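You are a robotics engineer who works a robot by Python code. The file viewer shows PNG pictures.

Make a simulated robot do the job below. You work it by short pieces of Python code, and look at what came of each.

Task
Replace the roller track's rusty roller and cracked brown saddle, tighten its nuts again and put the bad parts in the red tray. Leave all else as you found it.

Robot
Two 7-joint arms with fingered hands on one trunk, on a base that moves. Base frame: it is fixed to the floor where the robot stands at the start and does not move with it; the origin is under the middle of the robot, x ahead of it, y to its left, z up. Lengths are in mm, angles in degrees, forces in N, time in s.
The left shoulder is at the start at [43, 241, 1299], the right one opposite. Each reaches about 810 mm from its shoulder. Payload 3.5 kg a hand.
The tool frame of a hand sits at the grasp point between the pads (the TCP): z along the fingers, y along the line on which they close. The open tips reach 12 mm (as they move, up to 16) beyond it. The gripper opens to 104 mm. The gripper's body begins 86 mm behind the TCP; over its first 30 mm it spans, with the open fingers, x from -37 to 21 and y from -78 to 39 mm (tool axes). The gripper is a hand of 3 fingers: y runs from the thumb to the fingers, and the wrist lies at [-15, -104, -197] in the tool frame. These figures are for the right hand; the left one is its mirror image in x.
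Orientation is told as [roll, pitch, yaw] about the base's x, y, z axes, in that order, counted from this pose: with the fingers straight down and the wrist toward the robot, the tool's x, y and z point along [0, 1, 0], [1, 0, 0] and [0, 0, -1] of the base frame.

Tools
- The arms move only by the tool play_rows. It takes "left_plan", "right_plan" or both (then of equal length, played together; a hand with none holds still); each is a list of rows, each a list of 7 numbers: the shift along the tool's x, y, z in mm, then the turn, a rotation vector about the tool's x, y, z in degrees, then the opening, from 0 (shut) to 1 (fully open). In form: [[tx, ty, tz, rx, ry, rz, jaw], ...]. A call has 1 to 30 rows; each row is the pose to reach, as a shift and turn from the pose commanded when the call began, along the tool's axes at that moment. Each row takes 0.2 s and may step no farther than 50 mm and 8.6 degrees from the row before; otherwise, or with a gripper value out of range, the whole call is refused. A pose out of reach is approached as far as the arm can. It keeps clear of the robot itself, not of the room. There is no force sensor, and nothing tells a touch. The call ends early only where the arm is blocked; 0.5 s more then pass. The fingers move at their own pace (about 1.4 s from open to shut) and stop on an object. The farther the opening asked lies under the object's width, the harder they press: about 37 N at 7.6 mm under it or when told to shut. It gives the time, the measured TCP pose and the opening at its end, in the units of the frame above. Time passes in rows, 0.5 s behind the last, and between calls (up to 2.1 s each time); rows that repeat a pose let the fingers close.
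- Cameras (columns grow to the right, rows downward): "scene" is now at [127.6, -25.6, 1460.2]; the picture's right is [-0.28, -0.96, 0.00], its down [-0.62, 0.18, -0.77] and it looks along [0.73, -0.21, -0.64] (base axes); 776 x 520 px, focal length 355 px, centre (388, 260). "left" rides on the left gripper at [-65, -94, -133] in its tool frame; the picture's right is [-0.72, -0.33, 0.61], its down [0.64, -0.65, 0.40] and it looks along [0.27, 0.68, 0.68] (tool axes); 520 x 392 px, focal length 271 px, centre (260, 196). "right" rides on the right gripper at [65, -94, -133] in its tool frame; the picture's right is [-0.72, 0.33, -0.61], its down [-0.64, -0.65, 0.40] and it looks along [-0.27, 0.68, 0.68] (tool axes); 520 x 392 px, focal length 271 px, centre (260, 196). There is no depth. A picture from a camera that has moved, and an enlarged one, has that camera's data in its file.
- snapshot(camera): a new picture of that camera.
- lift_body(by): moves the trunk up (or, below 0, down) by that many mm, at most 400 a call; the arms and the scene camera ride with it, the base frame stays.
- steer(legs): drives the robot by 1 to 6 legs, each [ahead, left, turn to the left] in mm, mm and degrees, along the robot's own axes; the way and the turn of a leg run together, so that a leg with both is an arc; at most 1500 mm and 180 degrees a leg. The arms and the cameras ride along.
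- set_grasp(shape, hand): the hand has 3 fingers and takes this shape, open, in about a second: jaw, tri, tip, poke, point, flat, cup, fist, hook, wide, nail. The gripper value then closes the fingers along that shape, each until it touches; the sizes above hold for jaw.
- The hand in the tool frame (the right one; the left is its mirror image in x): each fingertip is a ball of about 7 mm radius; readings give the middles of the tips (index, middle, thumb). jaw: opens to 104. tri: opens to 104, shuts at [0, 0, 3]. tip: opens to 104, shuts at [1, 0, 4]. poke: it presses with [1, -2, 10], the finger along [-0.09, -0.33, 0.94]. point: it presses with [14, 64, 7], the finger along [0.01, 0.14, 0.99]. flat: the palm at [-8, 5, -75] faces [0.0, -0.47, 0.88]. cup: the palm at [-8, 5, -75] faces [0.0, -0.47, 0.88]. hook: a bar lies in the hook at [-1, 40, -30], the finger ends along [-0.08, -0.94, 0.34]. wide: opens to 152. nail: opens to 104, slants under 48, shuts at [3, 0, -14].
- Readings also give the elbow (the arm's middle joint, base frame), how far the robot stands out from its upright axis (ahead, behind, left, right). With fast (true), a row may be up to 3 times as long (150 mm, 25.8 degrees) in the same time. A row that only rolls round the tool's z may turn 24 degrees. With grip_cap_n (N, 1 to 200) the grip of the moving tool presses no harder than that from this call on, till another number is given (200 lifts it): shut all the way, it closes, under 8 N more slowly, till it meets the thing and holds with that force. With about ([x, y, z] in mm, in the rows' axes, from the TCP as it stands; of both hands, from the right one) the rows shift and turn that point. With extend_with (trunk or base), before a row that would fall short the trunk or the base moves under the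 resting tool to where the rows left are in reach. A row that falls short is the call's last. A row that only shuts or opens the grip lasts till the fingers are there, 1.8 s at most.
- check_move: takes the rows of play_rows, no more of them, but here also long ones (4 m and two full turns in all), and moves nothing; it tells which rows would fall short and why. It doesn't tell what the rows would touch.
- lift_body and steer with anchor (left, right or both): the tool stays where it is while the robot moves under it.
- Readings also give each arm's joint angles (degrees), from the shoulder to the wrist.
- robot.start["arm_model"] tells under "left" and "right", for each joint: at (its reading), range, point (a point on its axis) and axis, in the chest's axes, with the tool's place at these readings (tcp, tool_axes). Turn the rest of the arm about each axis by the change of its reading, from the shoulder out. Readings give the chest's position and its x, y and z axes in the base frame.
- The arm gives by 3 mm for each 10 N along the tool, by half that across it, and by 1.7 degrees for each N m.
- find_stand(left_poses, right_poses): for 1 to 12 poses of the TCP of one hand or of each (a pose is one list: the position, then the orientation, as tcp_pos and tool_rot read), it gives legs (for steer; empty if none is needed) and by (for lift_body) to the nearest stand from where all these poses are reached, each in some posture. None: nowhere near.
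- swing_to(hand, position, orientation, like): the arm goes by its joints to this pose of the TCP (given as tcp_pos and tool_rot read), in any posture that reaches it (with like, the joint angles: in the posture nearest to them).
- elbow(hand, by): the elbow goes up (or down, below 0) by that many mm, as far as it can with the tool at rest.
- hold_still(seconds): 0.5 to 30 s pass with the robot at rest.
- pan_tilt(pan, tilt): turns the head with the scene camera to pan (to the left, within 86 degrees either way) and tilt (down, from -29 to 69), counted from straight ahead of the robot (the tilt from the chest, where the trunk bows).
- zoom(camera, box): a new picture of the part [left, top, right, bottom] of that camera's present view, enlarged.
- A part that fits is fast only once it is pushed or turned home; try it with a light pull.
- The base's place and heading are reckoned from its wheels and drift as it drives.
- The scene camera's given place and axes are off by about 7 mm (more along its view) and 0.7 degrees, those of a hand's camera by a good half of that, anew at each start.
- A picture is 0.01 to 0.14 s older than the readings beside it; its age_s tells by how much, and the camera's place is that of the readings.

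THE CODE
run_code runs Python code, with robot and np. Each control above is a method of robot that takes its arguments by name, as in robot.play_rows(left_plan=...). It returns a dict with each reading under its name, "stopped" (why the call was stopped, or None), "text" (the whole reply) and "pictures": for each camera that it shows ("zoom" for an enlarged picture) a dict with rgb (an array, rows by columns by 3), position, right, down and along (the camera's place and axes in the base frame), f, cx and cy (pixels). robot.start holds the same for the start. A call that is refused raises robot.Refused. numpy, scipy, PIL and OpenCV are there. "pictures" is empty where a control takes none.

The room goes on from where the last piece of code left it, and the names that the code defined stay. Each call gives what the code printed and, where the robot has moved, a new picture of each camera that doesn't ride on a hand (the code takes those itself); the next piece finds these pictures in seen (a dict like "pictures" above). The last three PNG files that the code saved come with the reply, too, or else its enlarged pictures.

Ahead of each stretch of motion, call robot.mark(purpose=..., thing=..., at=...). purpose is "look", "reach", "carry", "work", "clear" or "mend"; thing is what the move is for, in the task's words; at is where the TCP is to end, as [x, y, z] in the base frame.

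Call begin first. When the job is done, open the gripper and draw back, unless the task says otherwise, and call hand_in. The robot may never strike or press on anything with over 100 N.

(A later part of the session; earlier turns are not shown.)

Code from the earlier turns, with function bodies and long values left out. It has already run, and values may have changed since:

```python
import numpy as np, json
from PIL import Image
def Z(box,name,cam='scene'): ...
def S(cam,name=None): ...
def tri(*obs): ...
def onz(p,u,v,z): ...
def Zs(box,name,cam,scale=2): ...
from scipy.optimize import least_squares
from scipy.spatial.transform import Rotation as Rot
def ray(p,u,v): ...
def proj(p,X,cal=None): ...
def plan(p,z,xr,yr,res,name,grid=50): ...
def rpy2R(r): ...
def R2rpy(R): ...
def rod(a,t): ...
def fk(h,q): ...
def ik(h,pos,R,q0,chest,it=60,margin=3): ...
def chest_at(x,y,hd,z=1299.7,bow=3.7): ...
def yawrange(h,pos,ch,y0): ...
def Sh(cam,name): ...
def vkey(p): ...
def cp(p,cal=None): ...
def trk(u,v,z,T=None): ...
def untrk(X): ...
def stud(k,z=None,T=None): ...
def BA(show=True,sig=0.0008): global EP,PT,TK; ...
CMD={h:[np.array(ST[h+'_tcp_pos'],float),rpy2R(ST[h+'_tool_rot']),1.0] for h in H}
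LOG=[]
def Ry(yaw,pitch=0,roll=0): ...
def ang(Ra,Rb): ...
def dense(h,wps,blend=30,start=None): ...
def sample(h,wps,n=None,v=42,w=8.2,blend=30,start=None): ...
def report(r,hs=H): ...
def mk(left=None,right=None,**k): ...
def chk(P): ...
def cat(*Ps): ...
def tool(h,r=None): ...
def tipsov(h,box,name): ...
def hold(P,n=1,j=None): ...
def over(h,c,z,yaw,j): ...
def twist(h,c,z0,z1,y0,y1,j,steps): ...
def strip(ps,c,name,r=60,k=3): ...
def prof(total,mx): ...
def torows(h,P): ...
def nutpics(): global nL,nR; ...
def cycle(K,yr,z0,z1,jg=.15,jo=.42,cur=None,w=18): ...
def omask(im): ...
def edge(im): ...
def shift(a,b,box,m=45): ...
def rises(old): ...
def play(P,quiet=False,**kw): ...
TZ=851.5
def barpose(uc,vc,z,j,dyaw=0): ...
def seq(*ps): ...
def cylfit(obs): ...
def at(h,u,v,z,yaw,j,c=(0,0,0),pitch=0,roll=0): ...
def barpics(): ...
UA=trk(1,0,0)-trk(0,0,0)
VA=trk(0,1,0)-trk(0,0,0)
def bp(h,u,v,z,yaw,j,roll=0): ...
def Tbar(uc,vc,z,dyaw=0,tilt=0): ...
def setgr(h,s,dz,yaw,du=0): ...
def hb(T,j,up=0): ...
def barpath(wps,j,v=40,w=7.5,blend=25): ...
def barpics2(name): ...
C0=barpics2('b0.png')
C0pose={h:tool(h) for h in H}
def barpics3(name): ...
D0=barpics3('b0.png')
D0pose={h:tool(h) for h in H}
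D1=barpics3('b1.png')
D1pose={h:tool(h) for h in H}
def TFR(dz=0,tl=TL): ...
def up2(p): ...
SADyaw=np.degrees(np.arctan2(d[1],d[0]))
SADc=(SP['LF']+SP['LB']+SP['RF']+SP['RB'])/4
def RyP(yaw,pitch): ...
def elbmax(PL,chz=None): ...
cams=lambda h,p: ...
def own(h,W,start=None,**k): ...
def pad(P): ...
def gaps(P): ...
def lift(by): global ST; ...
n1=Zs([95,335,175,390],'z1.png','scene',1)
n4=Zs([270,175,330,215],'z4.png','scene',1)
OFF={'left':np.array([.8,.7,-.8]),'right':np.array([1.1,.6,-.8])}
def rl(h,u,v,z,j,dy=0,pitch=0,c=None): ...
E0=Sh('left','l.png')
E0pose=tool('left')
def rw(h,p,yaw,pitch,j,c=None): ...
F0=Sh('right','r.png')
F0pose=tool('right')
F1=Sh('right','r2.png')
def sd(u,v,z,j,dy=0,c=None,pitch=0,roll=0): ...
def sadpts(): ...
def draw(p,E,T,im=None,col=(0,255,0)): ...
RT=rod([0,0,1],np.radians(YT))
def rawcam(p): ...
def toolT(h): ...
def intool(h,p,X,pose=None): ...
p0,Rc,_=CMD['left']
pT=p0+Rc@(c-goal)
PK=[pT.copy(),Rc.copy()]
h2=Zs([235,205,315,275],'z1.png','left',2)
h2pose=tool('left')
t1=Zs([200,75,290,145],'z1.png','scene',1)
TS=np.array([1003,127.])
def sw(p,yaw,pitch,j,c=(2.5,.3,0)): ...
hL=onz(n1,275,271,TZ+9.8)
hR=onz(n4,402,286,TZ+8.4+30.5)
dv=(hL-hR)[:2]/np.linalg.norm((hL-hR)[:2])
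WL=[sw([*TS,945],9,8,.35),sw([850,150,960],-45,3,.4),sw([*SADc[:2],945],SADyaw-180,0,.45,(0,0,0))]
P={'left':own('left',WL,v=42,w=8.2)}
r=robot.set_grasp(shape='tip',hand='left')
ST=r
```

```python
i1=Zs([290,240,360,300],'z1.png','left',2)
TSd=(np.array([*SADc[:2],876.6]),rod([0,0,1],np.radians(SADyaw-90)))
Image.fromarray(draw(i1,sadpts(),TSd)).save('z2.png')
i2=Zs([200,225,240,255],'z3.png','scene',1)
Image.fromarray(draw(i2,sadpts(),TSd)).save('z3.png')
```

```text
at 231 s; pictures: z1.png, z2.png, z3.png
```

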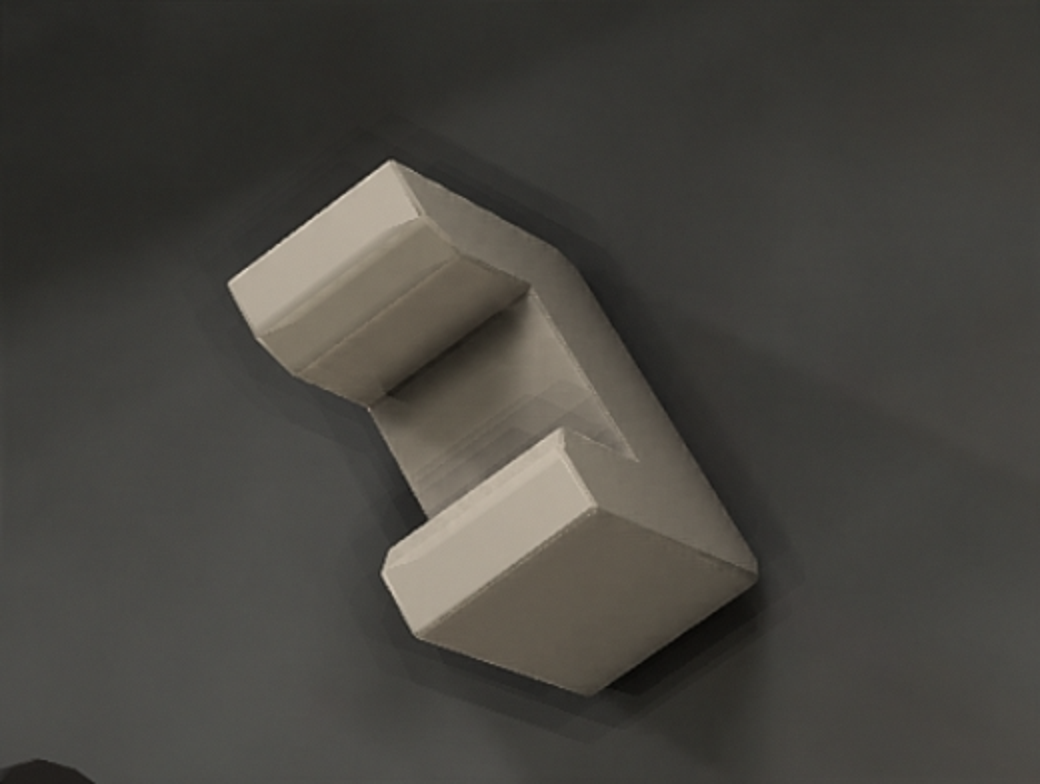

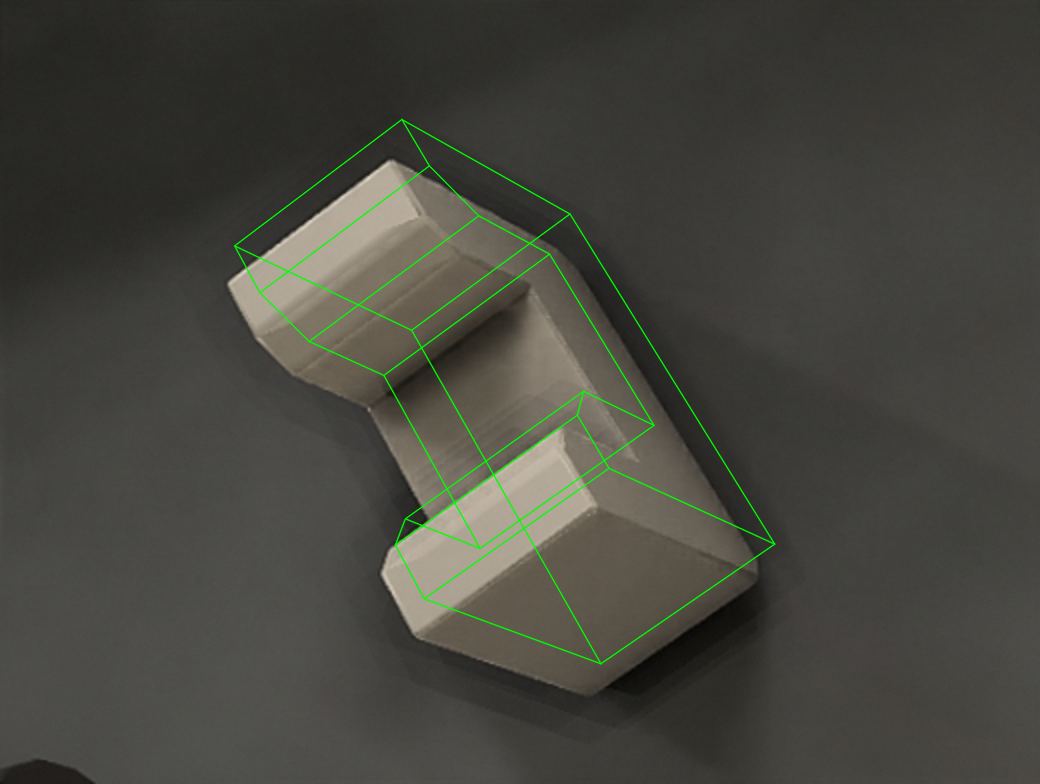

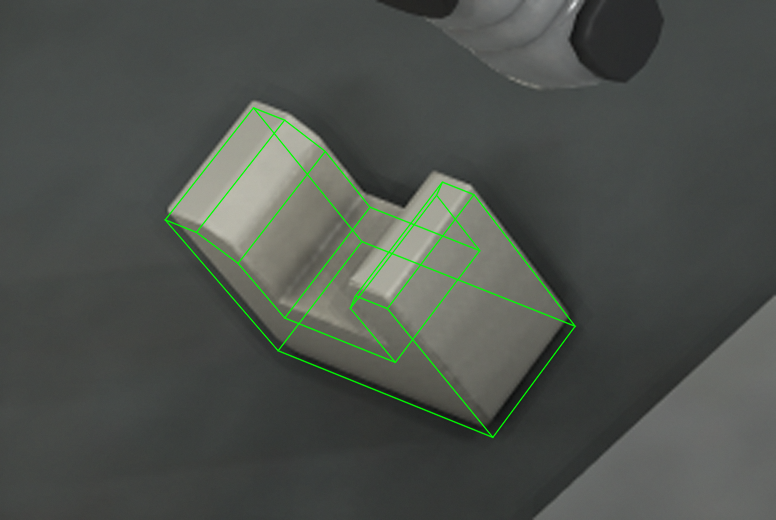

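```python
def fitsad(obs,T0,free=(0,1,2,5),zsig=1.0,tsig=None):
    "obs: (view, model point, u, v)"
    def TT(x): return T0[0]+x[:3],Rot.from_rotvec(np.radians(x[3:])).as_matrix()@T0[1]
    def full(y):
        x=np.zeros(6);x[list(free)]=y;return x
    def f(y):
        x=full(y);T=TT(x);r=[(proj(p,T[0]+T[1]@np.array(m,float))-[u,v])/p['f']/.0007 for p,m,u,v in obs]
        return np.concatenate(r+[[x[2]/zsig]])
    s=least_squares(f,np.zeros(len(free)));x=full(s.x);print('fit',x.round(2),'res',np.abs(s.fun).max().round(1));return TT(x)
for m in((-7,-13,0),(7,-13,0),(-7,13,0),(7,13,0)):print(m,proj(i1,TSd[0]+TSd[1]@np.array(m,float)).round())
T1=fitsad([(i1,(-7,-13,0),391,158),(i1,(7,-13,0),226,285),(i1,(-7,13,0),599,508),(i1,(7,13,0),417,638)],TSd)
t,R=tool('left');c=R.T@(T1[0]-t);print(c.round(1),np.degrees(Rot.from_matrix(R.T@T1[1]).as_rotvec()).round(1))
def yawof(R): return np.degrees(np.arctan2(R[1,1],R[0,1]))
dy=(yawof(T1[1])-180)-yawof(R);dy=(dy+180)%360-180;print('yaw',dy)
p0,Rc,_=CMD['left'];Rn=rod([0,0,1],np.radians(dy))@Rc
pS=p0+Rc@c-Rn@np.array([0,0,-3.])   # saddle top 3 mm behind the TCP
print((pS-p0).round(1))
P={'left':own('left',[[pS+[0,0,22],Rn,.37]],v=14)};play(P);print(ST['left_fingertips'])
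i3=Zs([250,220,330,285],'z1.png','left',2)
Image.fromarray(draw(i3,sadpts(),T1)).save('z2.png');Zs([170,190,270,265],'z3.png','scene',1)
```

```text
(-7, -13, 0) [401. 119.]
(7, -13, 0) [234. 245.]
(-7, 13, 0) [608. 468.]
(7, 13, 0) [424. 598.]
fit [ 2.39  0.4  -0.62  0.    0.    0.44] res 0.6
[ 3.1 -1.3 68.6] [179.7  -0.4   0. ]
yaw 0.26802947351461626
[  3.3  -0.2 -71.6]
left pos [701.4 151.  894.5] rot [0.1, 0.4, -116.9] w 40.5 | err [ 1.6  0.7 -1.7] [ 0.3 -0.3 -0.1] elb [502.4, 345.5, 1081.4] q [62.0, 46.9, -54.3, 83.7, 102.5, -93.1, -86.1]
t 233.1 stopped None chest [292.8, -100.7, 1200.9]
[[-1.2, 23.7, 3.4], [9.0, -2.5, -48.5], [-0.5, -24.9, 1.8]]
at 233 s; pictures: scene, z1.png, z2.png, z3.png
```

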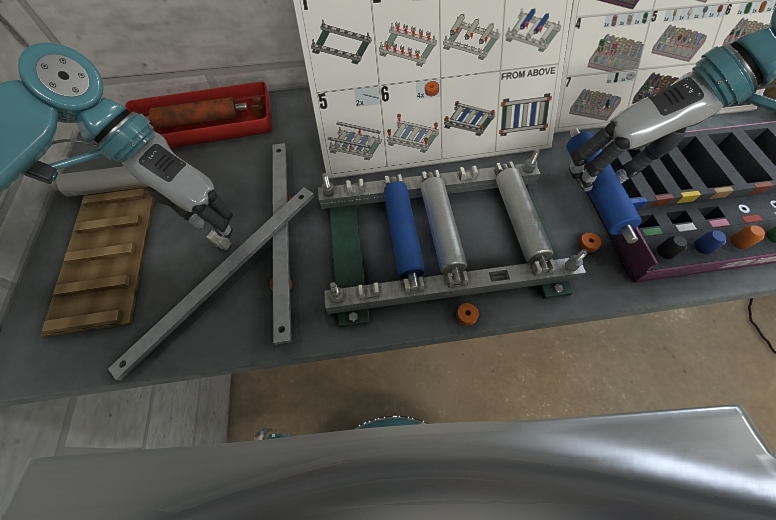

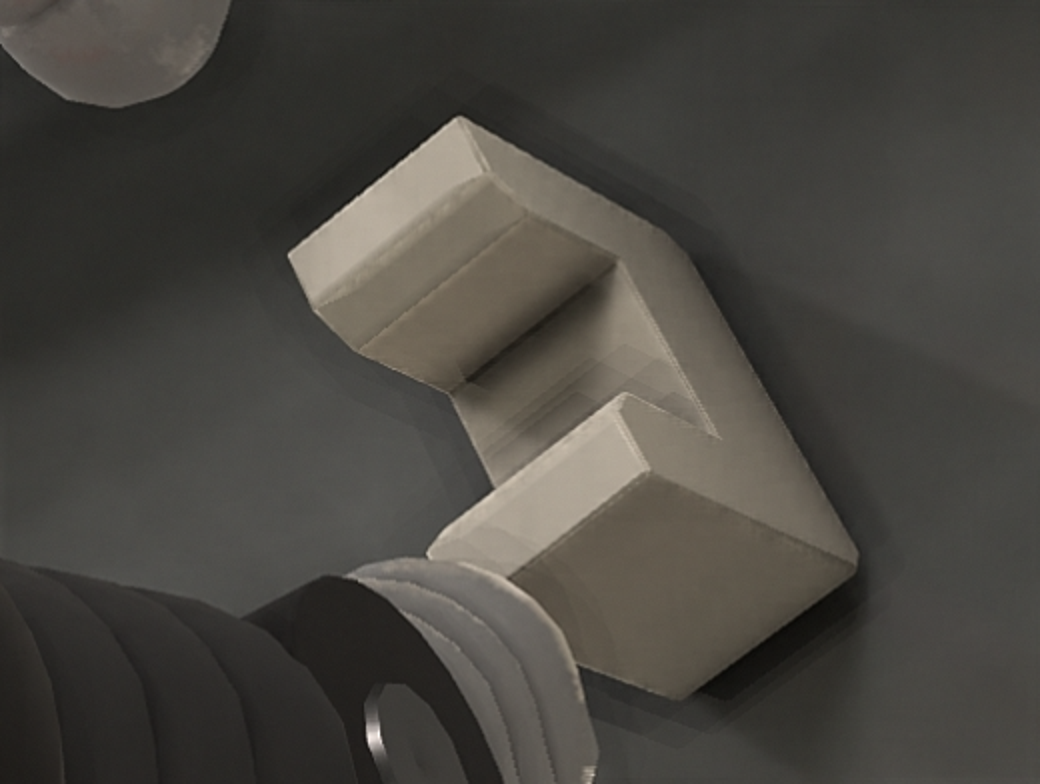

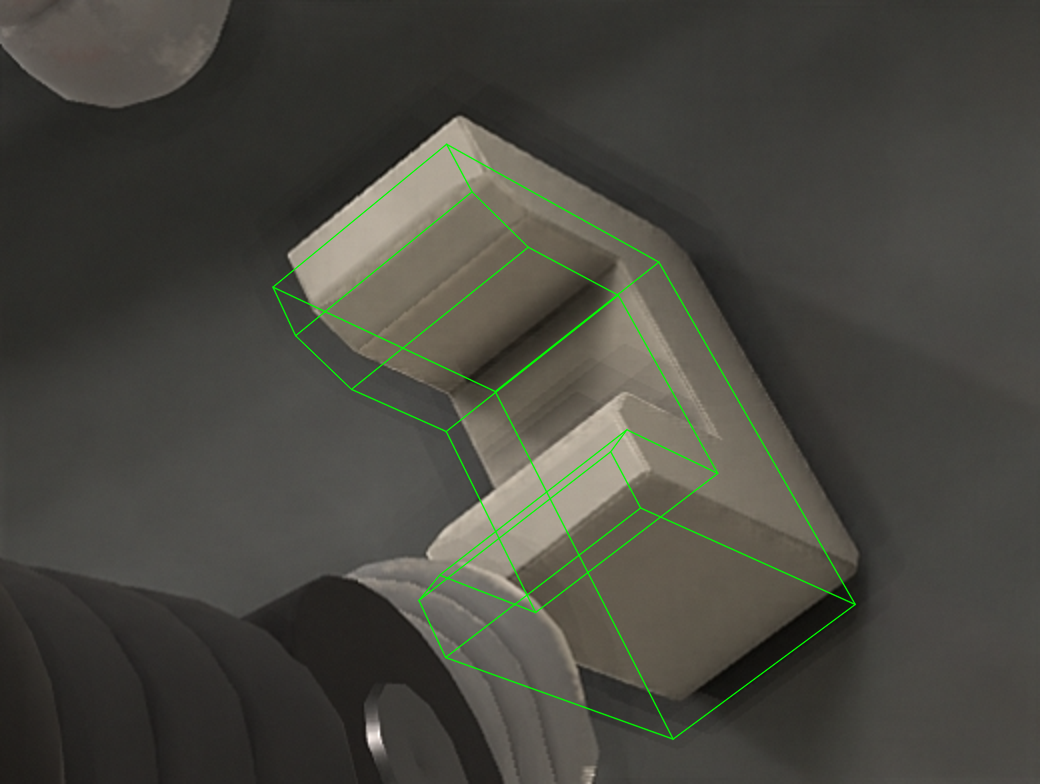

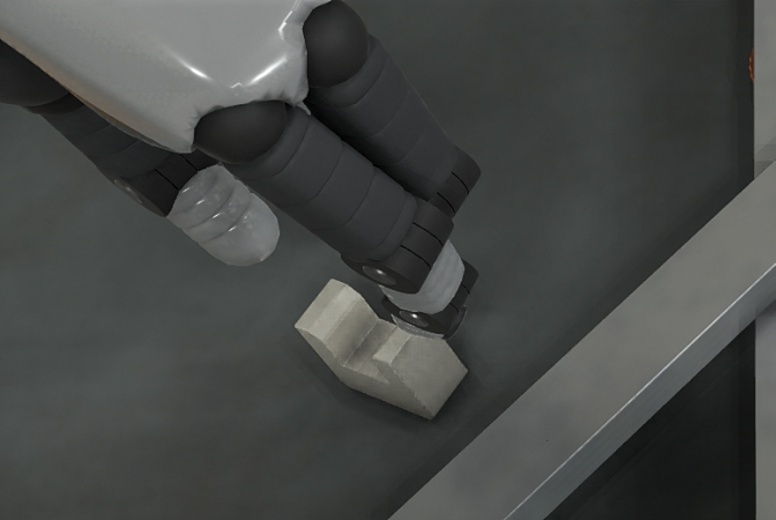

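```python
def mount(p,pose):
    t,R=pose;Rc_=np.array([p['right'],p['down'],p['along']],float).T
    return R.T@(np.array(p['position'])-t),R.T@Rc_
for p,pose in((i3,tool('left')),(h2,h2pose),(D0[0],D0pose['left']),(D1[0],D1pose['left']),(C0[1],C0pose['left']),(E0,E0pose)):
    m=mount(p,pose);print(m[0].round(2),m[1].T.round(3).tolist())
for p,pose in((F0,F0pose),(D0[1],D0pose['right']),(D1[1],D1pose['right']),(C0[0],C0pose['right'])):
    m=mount(p,pose);print(m[0].round(2),m[1].T.round(3).tolist())
```

```text
[ -65.25  -93.75 -133.46] [[-0.719, -0.327, 0.613], [0.641, -0.652, 0.405], [0.267, 0.684, 0.679]]
[ -65.37  -91.08 -132.17] [[-0.719, -0.326, 0.613], [0.641, -0.651, 0.406], [0.267, 0.685, 0.678]]
[ -67.12  -96.14 -132.67] [[-0.718, -0.328, 0.614], [0.642, -0.652, 0.402], [0.268, 0.683, 0.679]]
[ -65.21  -94.66 -133.05] [[-0.718, -0.326, 0.615], [0.642, -0.654, 0.402], [0.271, 0.683, 0.679]]
[ -65.06  -95.94 -132.58] [[-0.72, -0.328, 0.612], [0.642, -0.651, 0.405], [0.266, 0.685, 0.679]]
[ -65.89  -93.29 -132.02] [[-0.718, -0.328, 0.613], [0.642, -0.652, 0.403], [0.268, 0.683, 0.679]]
[  65.74  -94.93 -132.84] [[-0.719, 0.326, -0.614], [-0.642, -0.651, 0.406], [-0.267, 0.686, 0.677]]
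[  64.7   -93.21 -134.2 ] [[-0.72, 0.327, -0.612], [-0.641, -0.651, 0.406], [-0.265, 0.684, 0.679]]
[  64.33  -93.49 -132.62] [[-0.721, 0.325, -0.613], [-0.639, -0.653, 0.407], [-0.268, 0.685, 0.678]]
[  65.3   -96.43 -132.16] [[-0.718, 0.326, -0.615], [-0.642, -0.652, 0.403], [-0.269, 0.685, 0.677]]
at 233 s; pictures: none, as the robot has not moved
```

```python
MA=np.array([[-0.7187,-0.327,0.6133],[0.6415,-0.652,0.404],[0.268,0.684,0.6787]])
MOUNT={'left':(np.array([-65.3,-94.3,-132.8]),MA),'right':(np.array([65.3,-94.3,-132.8]),MA*np.array([[1,-1,-1],[-1,1,1],[-1,1,1]]))}
def tv(p,pose=None):
    "the view with its camera placed by the fixed mount: in the tool frame, or on a given tool pose"
    m,A=MOUNT[p['cam']];t,R=pose if pose is not None else (np.zeros(3),np.eye(3))
    q={k:v for k,v in p.items() if k not in('_R','old')};q['position']=t+R@m
    q['right'],q['down'],q['along']=[R@a for a in A];return q
def aim(h): return CMD[h][0]+OFF[h],CMD[h][1]
OFF['left']=np.array([.6,.8,-1.1])
i1c=tv(i1,(p0+OFF['left'],Rc));i3c=tv(i3,aim('left'))
o1=[(i1c,(-7,-13,0),391,158),(i1c,(7,-13,0),226,285),(i1c,(-7,13,0),599,508),(i1c,(7,13,0),417,638)]
o3=[(i3c,(-7,-13,0),460,115),(i3c,(7,-13,0),287,256),(i3c,(-7,13,0),651,472)]
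fitsad(o1,TSd);fitsad(o3,TSd);T1=fitsad(o1+o3,TSd,zsig=3)
T1=fitsad(o3,TSd,zsig=.3)
t,R=aim('left');c=R.T@(T1[0]-t);print(c.round(1));dy=(yawof(T1[1])-180-yawof(R)+180)%360-180;print(dy)
```

```text
fit [ 0.15  0.18 -0.77  0.    0.    0.32] res 0.8
fit [-0.23  0.28 -0.85  0.    0.    0.4 ] res 0.8
fit [-0.02 -0.08 -1.28  0.    0.    0.28] res 1.7
fit [-0.27  0.8  -0.15  0.    0.    0.41] res 0.9
[-3.5  0.7 18.6]
0.1465817909517
at 233 s; pictures: none, as the robot has not moved
```

```python
T1=fitsad(o1+o3,TSd,zsig=.6);c=R.T@(T1[0]-t);print(c.round(1))
p0,Rc,_=CMD['left'];pS=p0+Rc@(c-np.array([-.7,-.3,-2.5]))
play({'left':[[pS+[0,0,d],Rc,.35] for d in(12,4,.5,0)]+[[pS,Rc,.1]]},grip_cap_n=16);print(ST['left_fingertips'])
j1=Zs([235,205,315,275],'z1.png','left',2)
robot.mark(purpose='carry',thing='spare saddle to its pocket',at=[float(x) for x in trk(-93,-62,900)])
play({'left':[[pS+[0,0,d],Rc,.1] for d in(3,12,30,50)]});print(ST['left_fingertips'])
j2=Zs([235,205,315,275],'z2.png','left',2);Zs([170,160,270,235],'z3.png','scene',1)
```

```text
fit [-0.04  0.23 -0.81  0.    0.    0.27] res 1.7
[-3.   1.1 19.3]
left pos [697.4 149.2 874.7] rot [0.1, 0.4, -116.9] w 22.4 | err [ 0.3 -0.8  0.3] [ 0.3 -0.3 -0.1] elb [500.0, 340.0, 1075.3] q [59.8, 46.5, -54.8, 82.9, 101.2, -91.2, -87.9]
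t 235.2 stopped None chest [292.8, -100.7, 1200.9]
[[-0.9, 16.4, 3.9], [8.4, -3.3, -52.6], [0.9, -17.7, 3.0]]
left pos [697.3 150.7 922.9] rot [0.2, 0.4, -116.9] w 22.1 | err [ 0.2  0.7 -1.5] [ 0.3 -0.4 -0.1] elb [502.6, 347.1, 1085.3] q [63.6, 48.0, -52.4, 86.6, 103.9, -95.6, -82.7]
t 236.5 stopped None chest [292.8, -100.7, 1200.9]
[[-0.9, 16.4, 3.9], [9.4, -2.4, -58.3], [0.9, -17.7, 3.0]]
at 237 s; pictures: scene, z1.png, z2.png, z3.png
```

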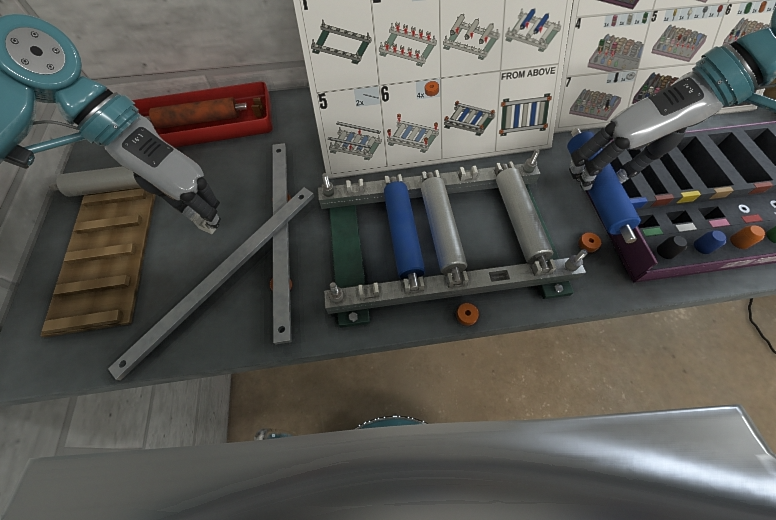

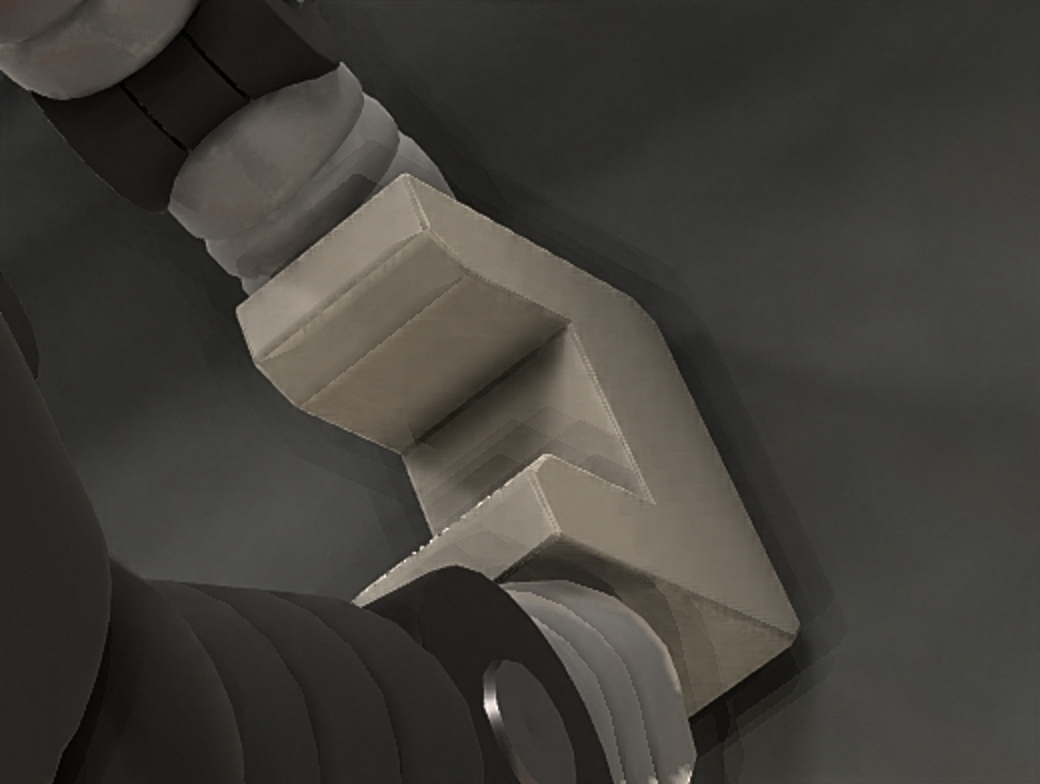

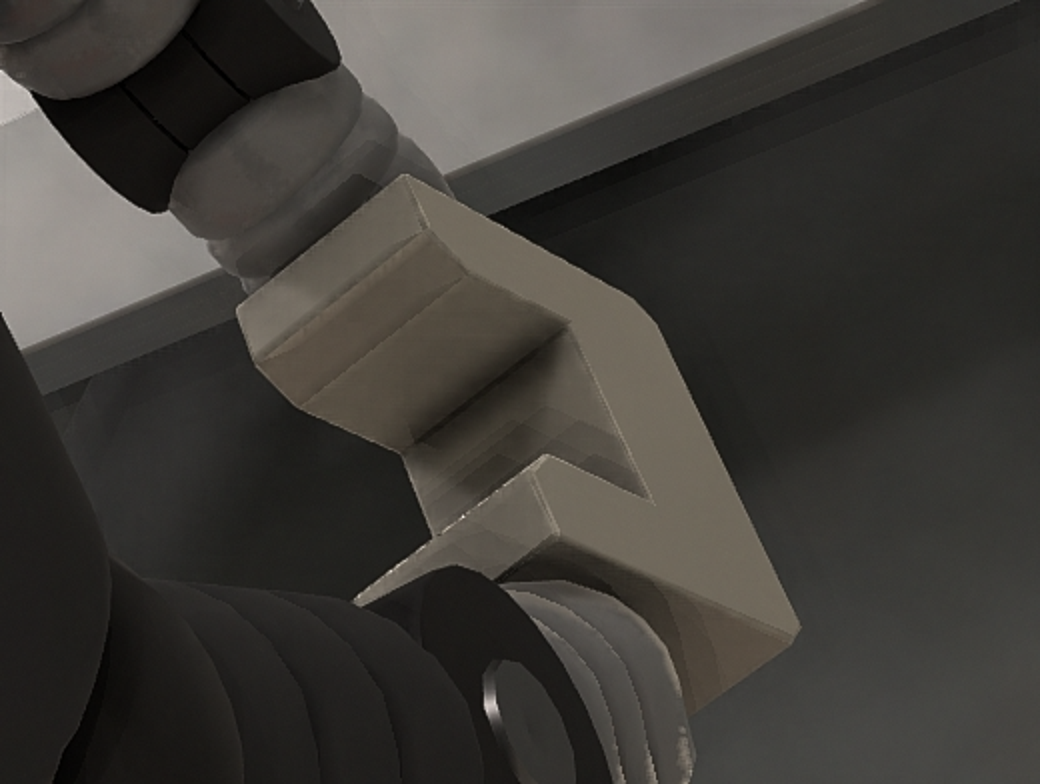

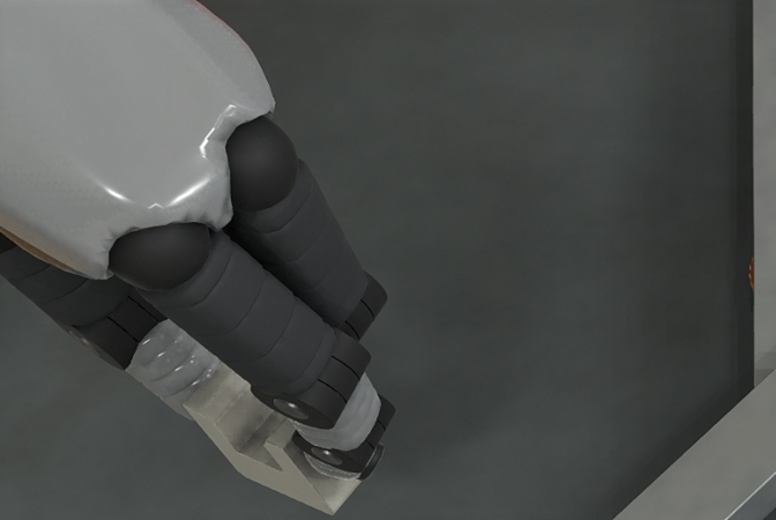

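```python
T3=fitsad(o3,T1,zsig=.05)
def onplane(p,u,v,T,x):
    o,d=ray(p,u,v);o=T[1].T@(o-T[0]);d=T[1].T@d;return o+d*(x-o[0])/d[0]
M={k:onplane(i3c,u,v,T3,x) for k,(u,v,x) in{'s1':(619,262,-7),'s2':(451,393,7),'s3':(721,439,-7),'b':(859,561,-7)}.items()};print({k:v.round(1) for k,v in M.items()})
def fitinhand(p,px):
    q=tv(p);ms=[(-7,-13,0),(7,-13,0),(-7,13,0),M['s1'],M['s2'],M['s3'],M['b']]
    T0_=(np.array([-.7,-.3,-2.5]),np.diag([1.,-1,-1]))
    return fitsad([(q,m,*uv) for m,uv in zip(ms,px)],T0_,free=range(6),zsig=.3)
TH=fitinhand(j2,[(405,173),(235,309),(559,535),(571,322),(402,453),(655,504),(800,631)])
def sadgoal(dz,du=0,dv=0,dyaw=0):
    Rs=rod([0,0,1],np.radians(dyaw))@RT;R=Rs@TH[1].T
    return [trk(-93.1+du,-61.8+dv,902.5+dz)-R@TH[0]-OFF['left'],R,.1]
print(R2rpy(sadgoal(0)[1]),sadgoal(0)[0],PK[0])
```

```text
fit [-0.19  0.08 -0.    0.    0.    0.13] res 0.6
{'s1': array([ -7. ,  -6.4, -12.6]), 's2': array([  7. ,  -7.2, -13.8]), 's3': array([ -7. ,   6.7, -13.2]), 'b': array([ -7. ,  12. , -24.8])}
fit [-0.44  1.58 -0.26  0.3  -0.57  2.1 ] res 1.7
[  0.56023164  -0.31262094 -83.73773853] [ 594.10859693 -266.23983544  900.84613107] [ 591.57071376 -266.05242354  901.65642698]
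at 237 s; pictures: none, as the robot has not moved
```

```python
g=sadgoal(0)
WL=[sd(20,290,975,.1,-22),sd(-70,0,970,.1,0),sadgoal(50),sadgoal(14.3)]
P={'left':own('left',WL,v=38,w=7.5)};print(max(elbmax(P['left'])));play(P)
def sadpics():
    a=Zs([235,205,325,285],'z1.png','left',2);b=Zs([478,250,528,290],'z2.png','scene',1);return a,b
k1_,k2_=sadpics()
```

```text
368
left pos [ 593.1 -266.1  913. ] rot [0.6, -0.2, -83.9] w 22.3 | err [-1.   0.1 -2.1] [ 0.1 -0.  -0.2] elb [574.9, 109.8, 1045.9] q [66.4, -0.1, -76.4, 98.7, 55.0, -69.3, 6.8]
t 240.0 stopped None chest [292.9, -100.7, 1200.6]
at 240 s; pictures: scene, z1.png, z2.png
```

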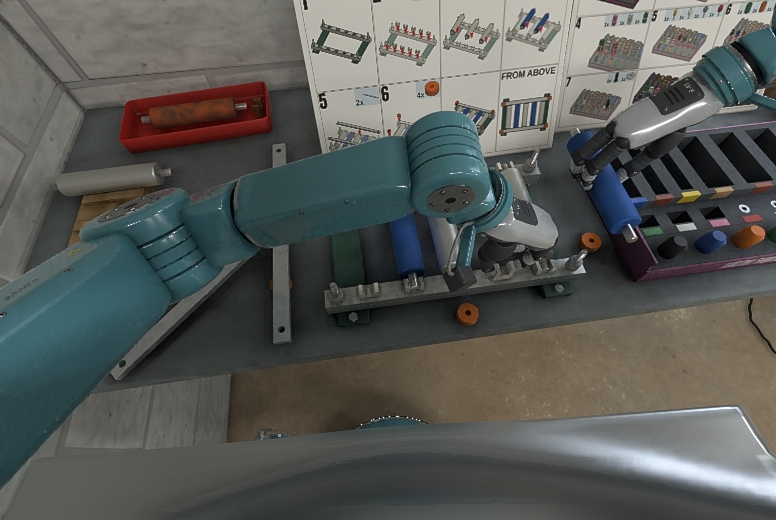

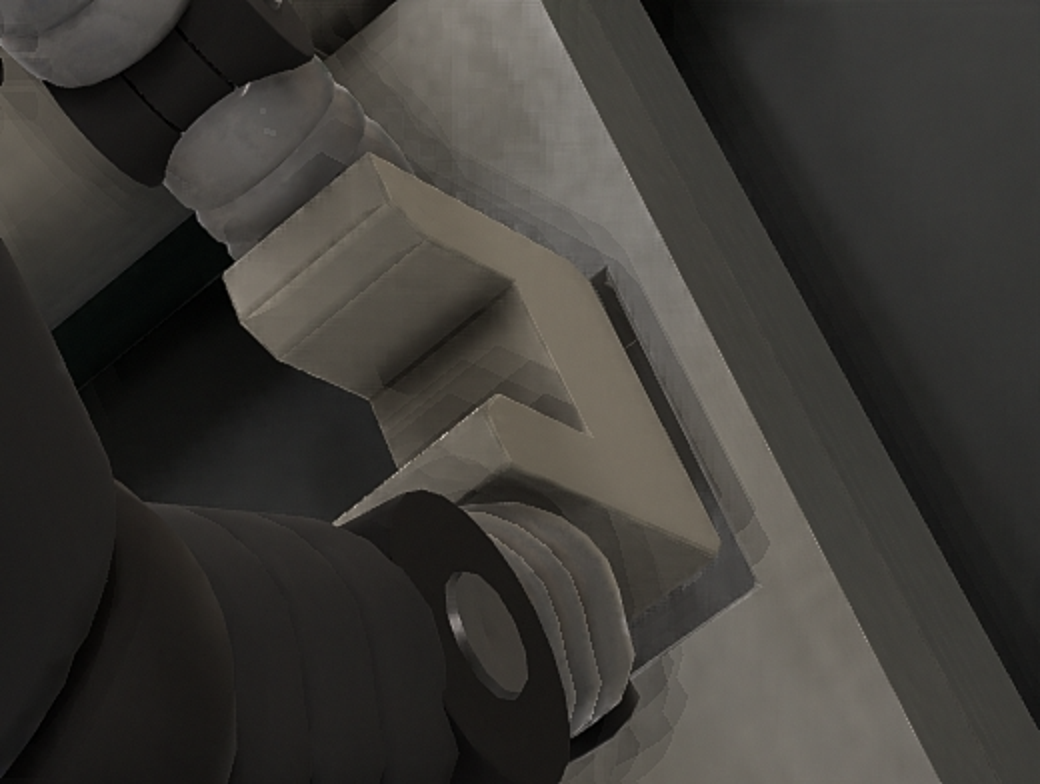

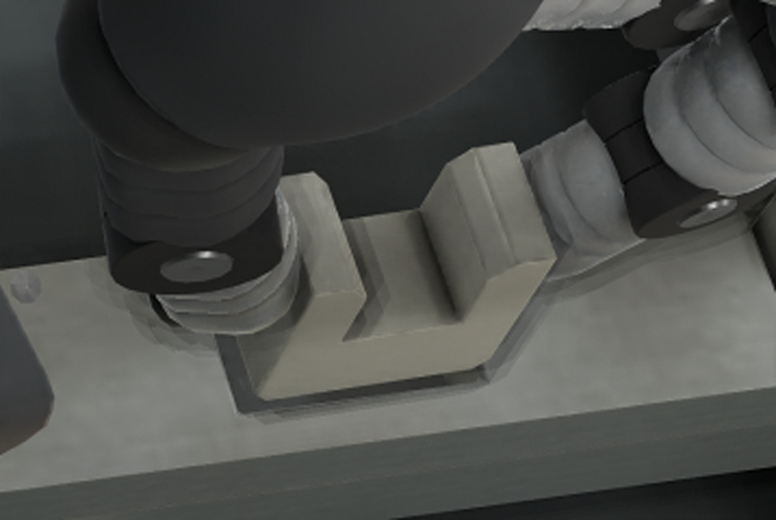

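```python
def anchor(p,pairs):
    "shift the view's camera across its line of sight so that known points match"
    q={k:v for k,v in p.items() if k!='_R'};base=np.array(p['position'],float)+1e-3*np.pi+0.37
    A=np.array([p['right'],p['down']],float)
    def f(x):
        q['position']=base+x@A;return np.concatenate([proj(q,X)-uv for X,uv in pairs])
    s=least_squares(f,[0,0]);f(s.x);print('anchor',s.x.round(2),s.fun.round(1));return q
PKR,PKL=trk(-100.9,-75.8,887.2),trk(-100.9,-47.9,887.2)
qa=anchor(tv(k1_,aim('left')),[(PKR,(607,267)),(PKL,(759,586))]);qb=anchor(k2_,[(PKR,(490,381)),(PKL,(239,415))])
ms=[(-7,-13,0),(7,-13,0),(-7,13,0),M['s1'],M['s2'],M['s3'],M['b']]
oa=[(qa,m,*uv) for m,uv in zip(ms,[(369,152),(222,273),(511,466),(514,280),(370,400),(593,438),(721,548)])]
ob=[(qb,m,*uv) for m,uv in zip(ms,[(557,259),(513,141),(316,296),(464,320),(420,209),(343,342),(262,401)])]
Tg=(trk(-93,-61.85,916.8),RT)
Tf=fitsad(oa+ob,Tg,free=range(6),zsig=5)
bot=Tf[0]+Tf[1]@[0,0,-24.6];print('top',untrk(Tf[0]),'bottom',untrk(bot),'rot',np.degrees(Rot.from_matrix(RT.T@Tf[1]).as_rotvec()).round(1))
```

```text
anchor [ 1.16 -0.39] [-0.7  1.4  0.7 -1.2]
anchor [0.16 0.26] [ 0.3 -0.2 -0.3  0.2]
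fit [-1.32  0.97  0.43 -0.17  0.1   1.14] res 1.5
top [-94.2 -60.8 917.2] bottom [-94.3 -60.9 892.6] rot [-0.2  0.1  1.1]
at 240 s; pictures: none, as the robot has not moved
```

```python
def nudge(h,du=0,dv=0,dz=0,dyaw=0,j=None,about=(0,0,0),base=None):
    p,R,jj=base or CMD[h];c=p+R@np.array(about,float);Rn=rod([0,0,1],np.radians(dyaw))@R
    return [c+du*UA+dv*VA+[0,0,dz]-Rn@np.array(about,float),Rn,jj if j is None else j]
play({'left':[nudge('left',1.3,-.95,-1.5,-1.1,about=TH[0]),nudge('left',1.3,-.95,-4.2,-1.1,about=TH[0])]})
k1_,k2_=sadpics()
```

```text
left pos [ 594.9 -266.6  909.3] rot [0.6, -0.3, -84.8] w 22.3 | err [-0.6  0.5 -1.6] [ 0. -0.  0.] elb [570.2, 111.2, 1045.3] q [66.2, -0.2, -76.6, 97.7, 55.7, -68.5, 4.9]
t 240.7 stopped None chest [292.9, -100.7, 1200.6]
at 241 s; pictures: scene, z1.png, z2.png
```

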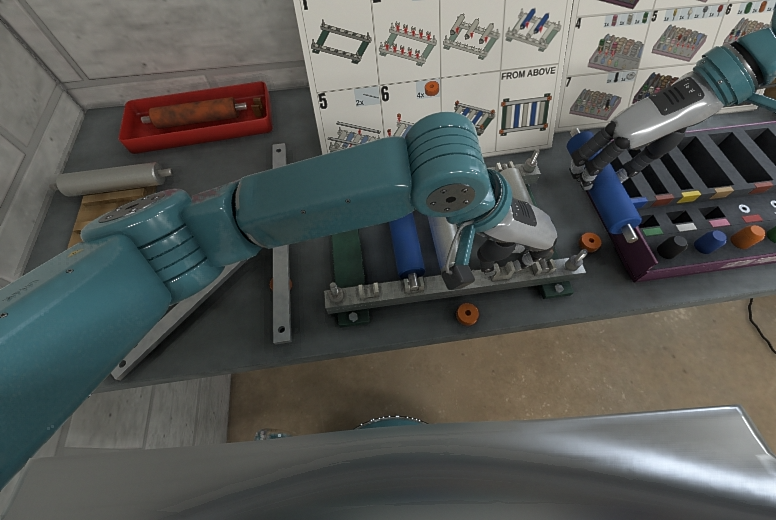

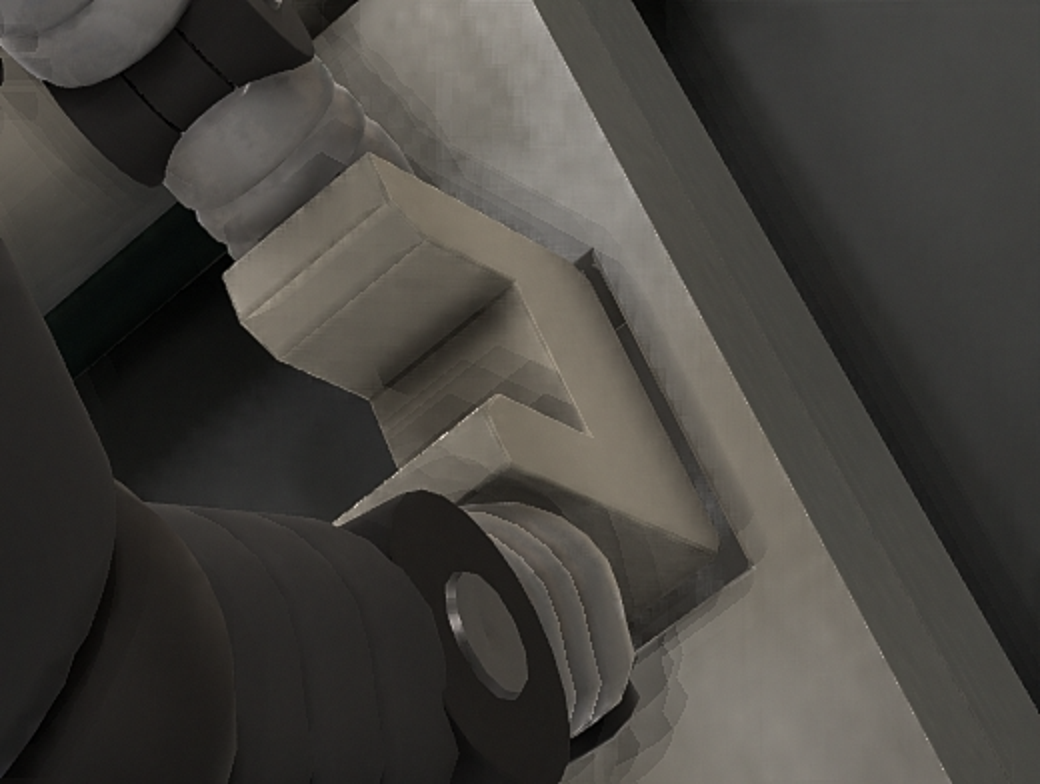

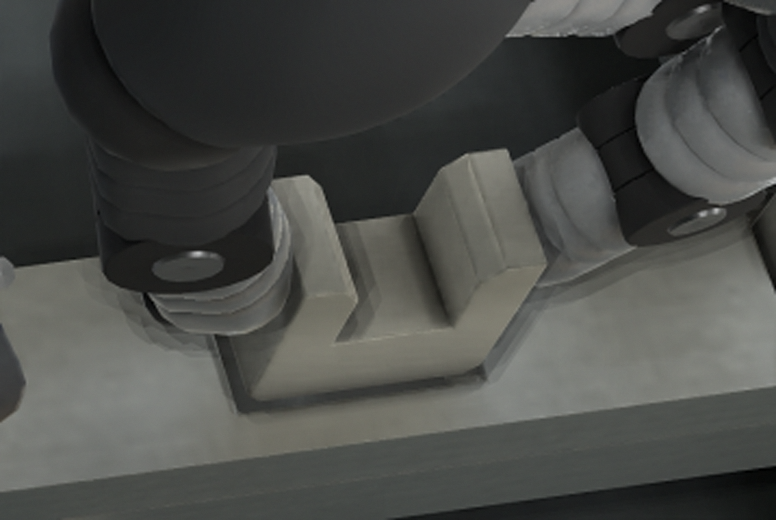

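```python
qa=anchor(tv(k1_,aim('left')),[(PKR,(594,247)),(PKL,(754,566))]);qb=anchor(k2_,[(PKR,(487,380)),(PKL,(236,414))])
oa=[(qa,m,*uv) for m,uv in zip(ms,[(369,152),(222,273),(511,466),(514,280),(370,400),(593,438),(721,548)])]
ob=[(qb,m,*uv) for m,uv in zip(ms,[(547,265),(507,149),(307,297),(455,325),(414,213),(335,343),(254,401)])]
Tf=fitsad(oa+ob,(trk(-93,-61.85,913),RT),free=range(6),zsig=5)
bot=untrk(Tf[0]+Tf[1]@[0,0,-24.6]);print('top',untrk(Tf[0]),'bottom',bot,'rot',np.degrees(Rot.from_matrix(RT.T@Tf[1]).as_rotvec()).round(1))
du,dv=-93-bot[0],-61.85-bot[1];dz=902.5-Tf[0][2];print(du,dv,dz)
if max(abs(du),abs(dv))<.8:
    robot.mark(purpose='work',thing='press the new saddle home',at=[float(x) for x in trk(-93,-62,900)])
    play({'left':[nudge('left',du,dv,z) for z in(-1,-3.5,-6.5,dz+1,dz-1)]})
    k1_,k2_=sadpics();print(ST['left_fingertips'])
```

```text
anchor [ 0.88 -0.23] [-0.8  1.4  0.7 -1.3]
anchor [0.54 0.38] [ 0.3 -0.2 -0.3  0.2]
fit [ 0.55 -0.12 -0.3  -0.2   0.08  0.  ] res 1.7
top [-92.5 -62.  912.7] bottom [-92.5 -62.1 888.1] rot [-0.2  0.1  0. ]
-0.5 0.25 -10.195985290309068
left pos [ 595.7 -265.2  898.4] rot [0.6, -0.3, -84.8] w 22.3 | err [ 0.7  1.7 -1.4] [ 0. -0.  0.] elb [568.4, 112.7, 1043.1] q [65.2, 0.1, -77.3, 97.2, 54.9, -67.4, 4.4]
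t 242.0 stopped None chest [292.9, -100.7, 1200.6]
[[-0.9, 16.4, 3.9], [9.4, -2.4, -58.3], [-1.2, -17.8, 3.2]]
at 242 s; pictures: scene, z1.png, z2.png
```

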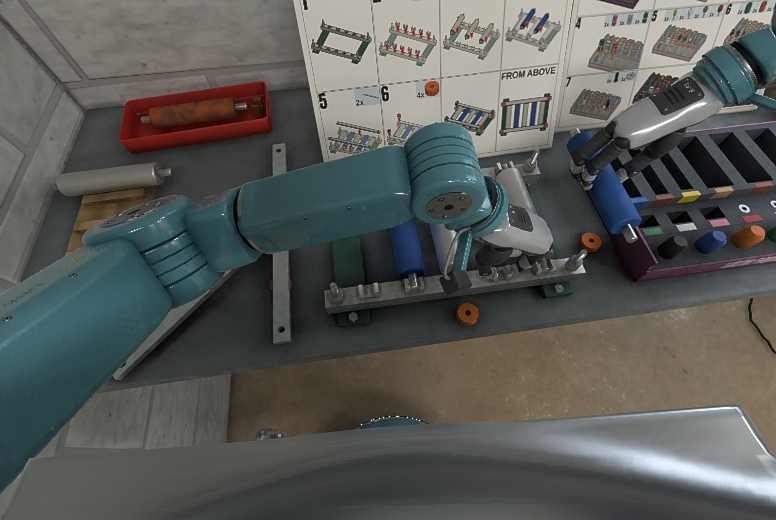

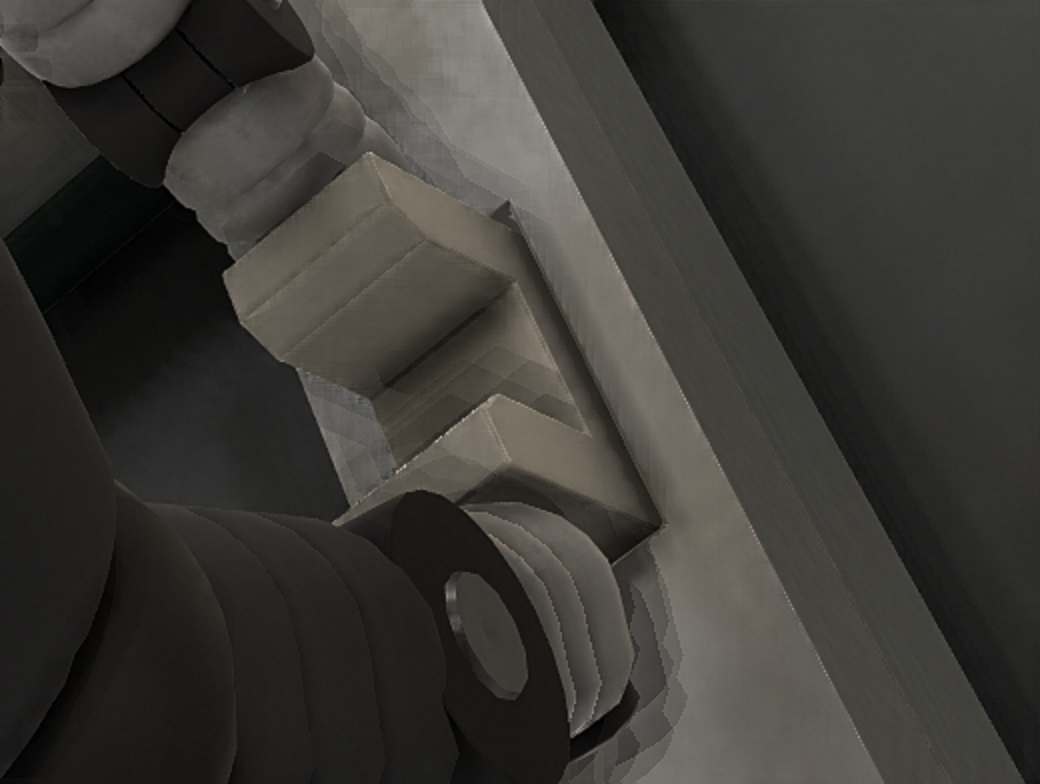

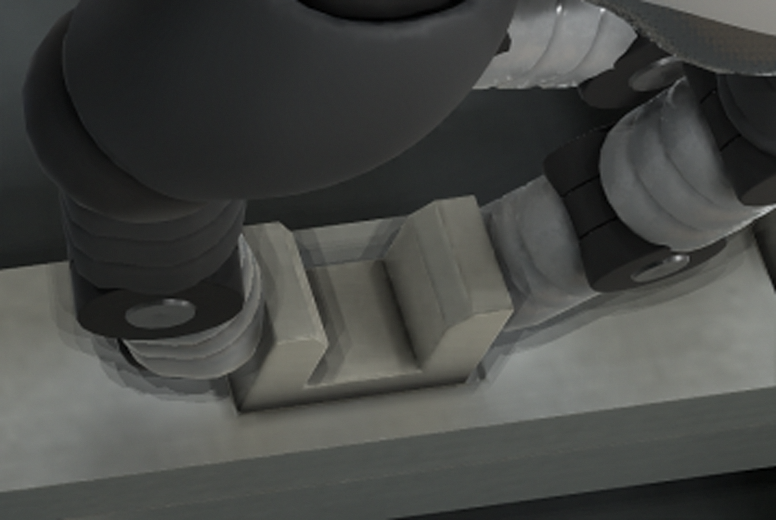

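```python
qa=anchor(tv(k1_,aim('left')),[(PKR,(510,200)),(PKL,(668,525))]);qb=anchor(k2_,[(PKR,(488,381)),(PKL,(238,415))])
oa=[(qa,m,*uv) for m,uv in zip(ms,[(369,152),(222,273),(511,466),(514,280),(370,400),(593,438)])]
ob=[(qb,m,*uv) for m,uv in zip(ms,[(514,309),(473,195),(277,341),(422,371),(384,259),(305,386)])]
Tf=fitsad(oa+ob,(trk(-93,-61.85,902.5),RT),free=range(6),zsig=5);print(untrk(Tf[0]))
```

```text
anchor [ 0.13 -0.23] [-0.5  0.2  0.5 -0.2]
anchor [0.41 0.24] [ 0.8 -0.2 -0.8  0.2]
fit [ 0.25  0.41  0.22 -0.14  0.08 -0.01] res 1.6
[-92.7 -61.5 902.7]
at 242 s; pictures: none, as the robot has not moved
```

```python
BL=[e for e in LOG if abs(e[0]-212.5)<.06][0][1]['right'][0];print(BL[0])
robot.mark(purpose='clear',thing='new saddle',at=[float(x) for x in trk(60,300,985)])
play({'left':[nudge('left',j=.36)]},quiet=True)
def bl(dz,j=0): return [BL[0]+[0,0,dz],BL[1],j]
WL=[nudge('left',dz=60),sd(-20,130,985,.45,20),sd(70,290,1000,.6,50)]
PL=own('left',WL,v=42);PR=[list(CMD['right'])]*4+own('right',[bl(62),bl(16)],v=30,blend=15)
P=pad({'left':PL,'right':PR});gaps(P);print(max(elbmax(PL)))
robot.mark(purpose='carry',thing='blue roller back to its saddles',at=[float(x) for x in BL[0]])
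play(P,grip_cap_n=200)
F2=Sh('right','r.png');u1=Zs([470,240,550,295],'z1.png','scene',1);u2=Zs([310,300,380,360],'z2.png','right',2)
print(np.abs(F2['rgb'].astype(float)-F1['rgb']).mean())
Image.fromarray(((F2['rgb'].astype(float)+F1['rgb'])/2).astype(np.uint8)).save('r.png')
```

```text
[ 684.56467237 -262.04607275  898.25903189]
tcp [183, 187, 215, 247, 266, 274, 282, 289, 297, 309, 349, 368]
cam [365, 372, 402, 432, 447, 450, 451, 446, 441, 438, 462, 475]
389
left pos [ 730.3   93.4 1000.8] rot [-0.1, 0.2, -36.2] w 62.2 | err [ 1.8  0.2 -0.3] [ 0.   0.2 -0.4] elb [485.2, 370.5, 1106.8] q [64.8, 53.9, -49.2, 119.2, 67.0, -75.6, 19.9]
right pos [ 686.8 -261.7  913. ] rot [-0.3, -3.9, 94.1] w 26.3 | err [ 2.2  0.3 -1.3] [-0.1 -0.3 -0.1] elb [486.3, -543.2, 1054.8] q [53.2, 45.8, -46.9, 102.4, 94.3, -76.9, -52.3]
t 246.2 stopped None chest [293.0, -100.8, 1200.7]
8.33630911499215
at 246 s; pictures: scene, z1.png, z2.png, r.png
```

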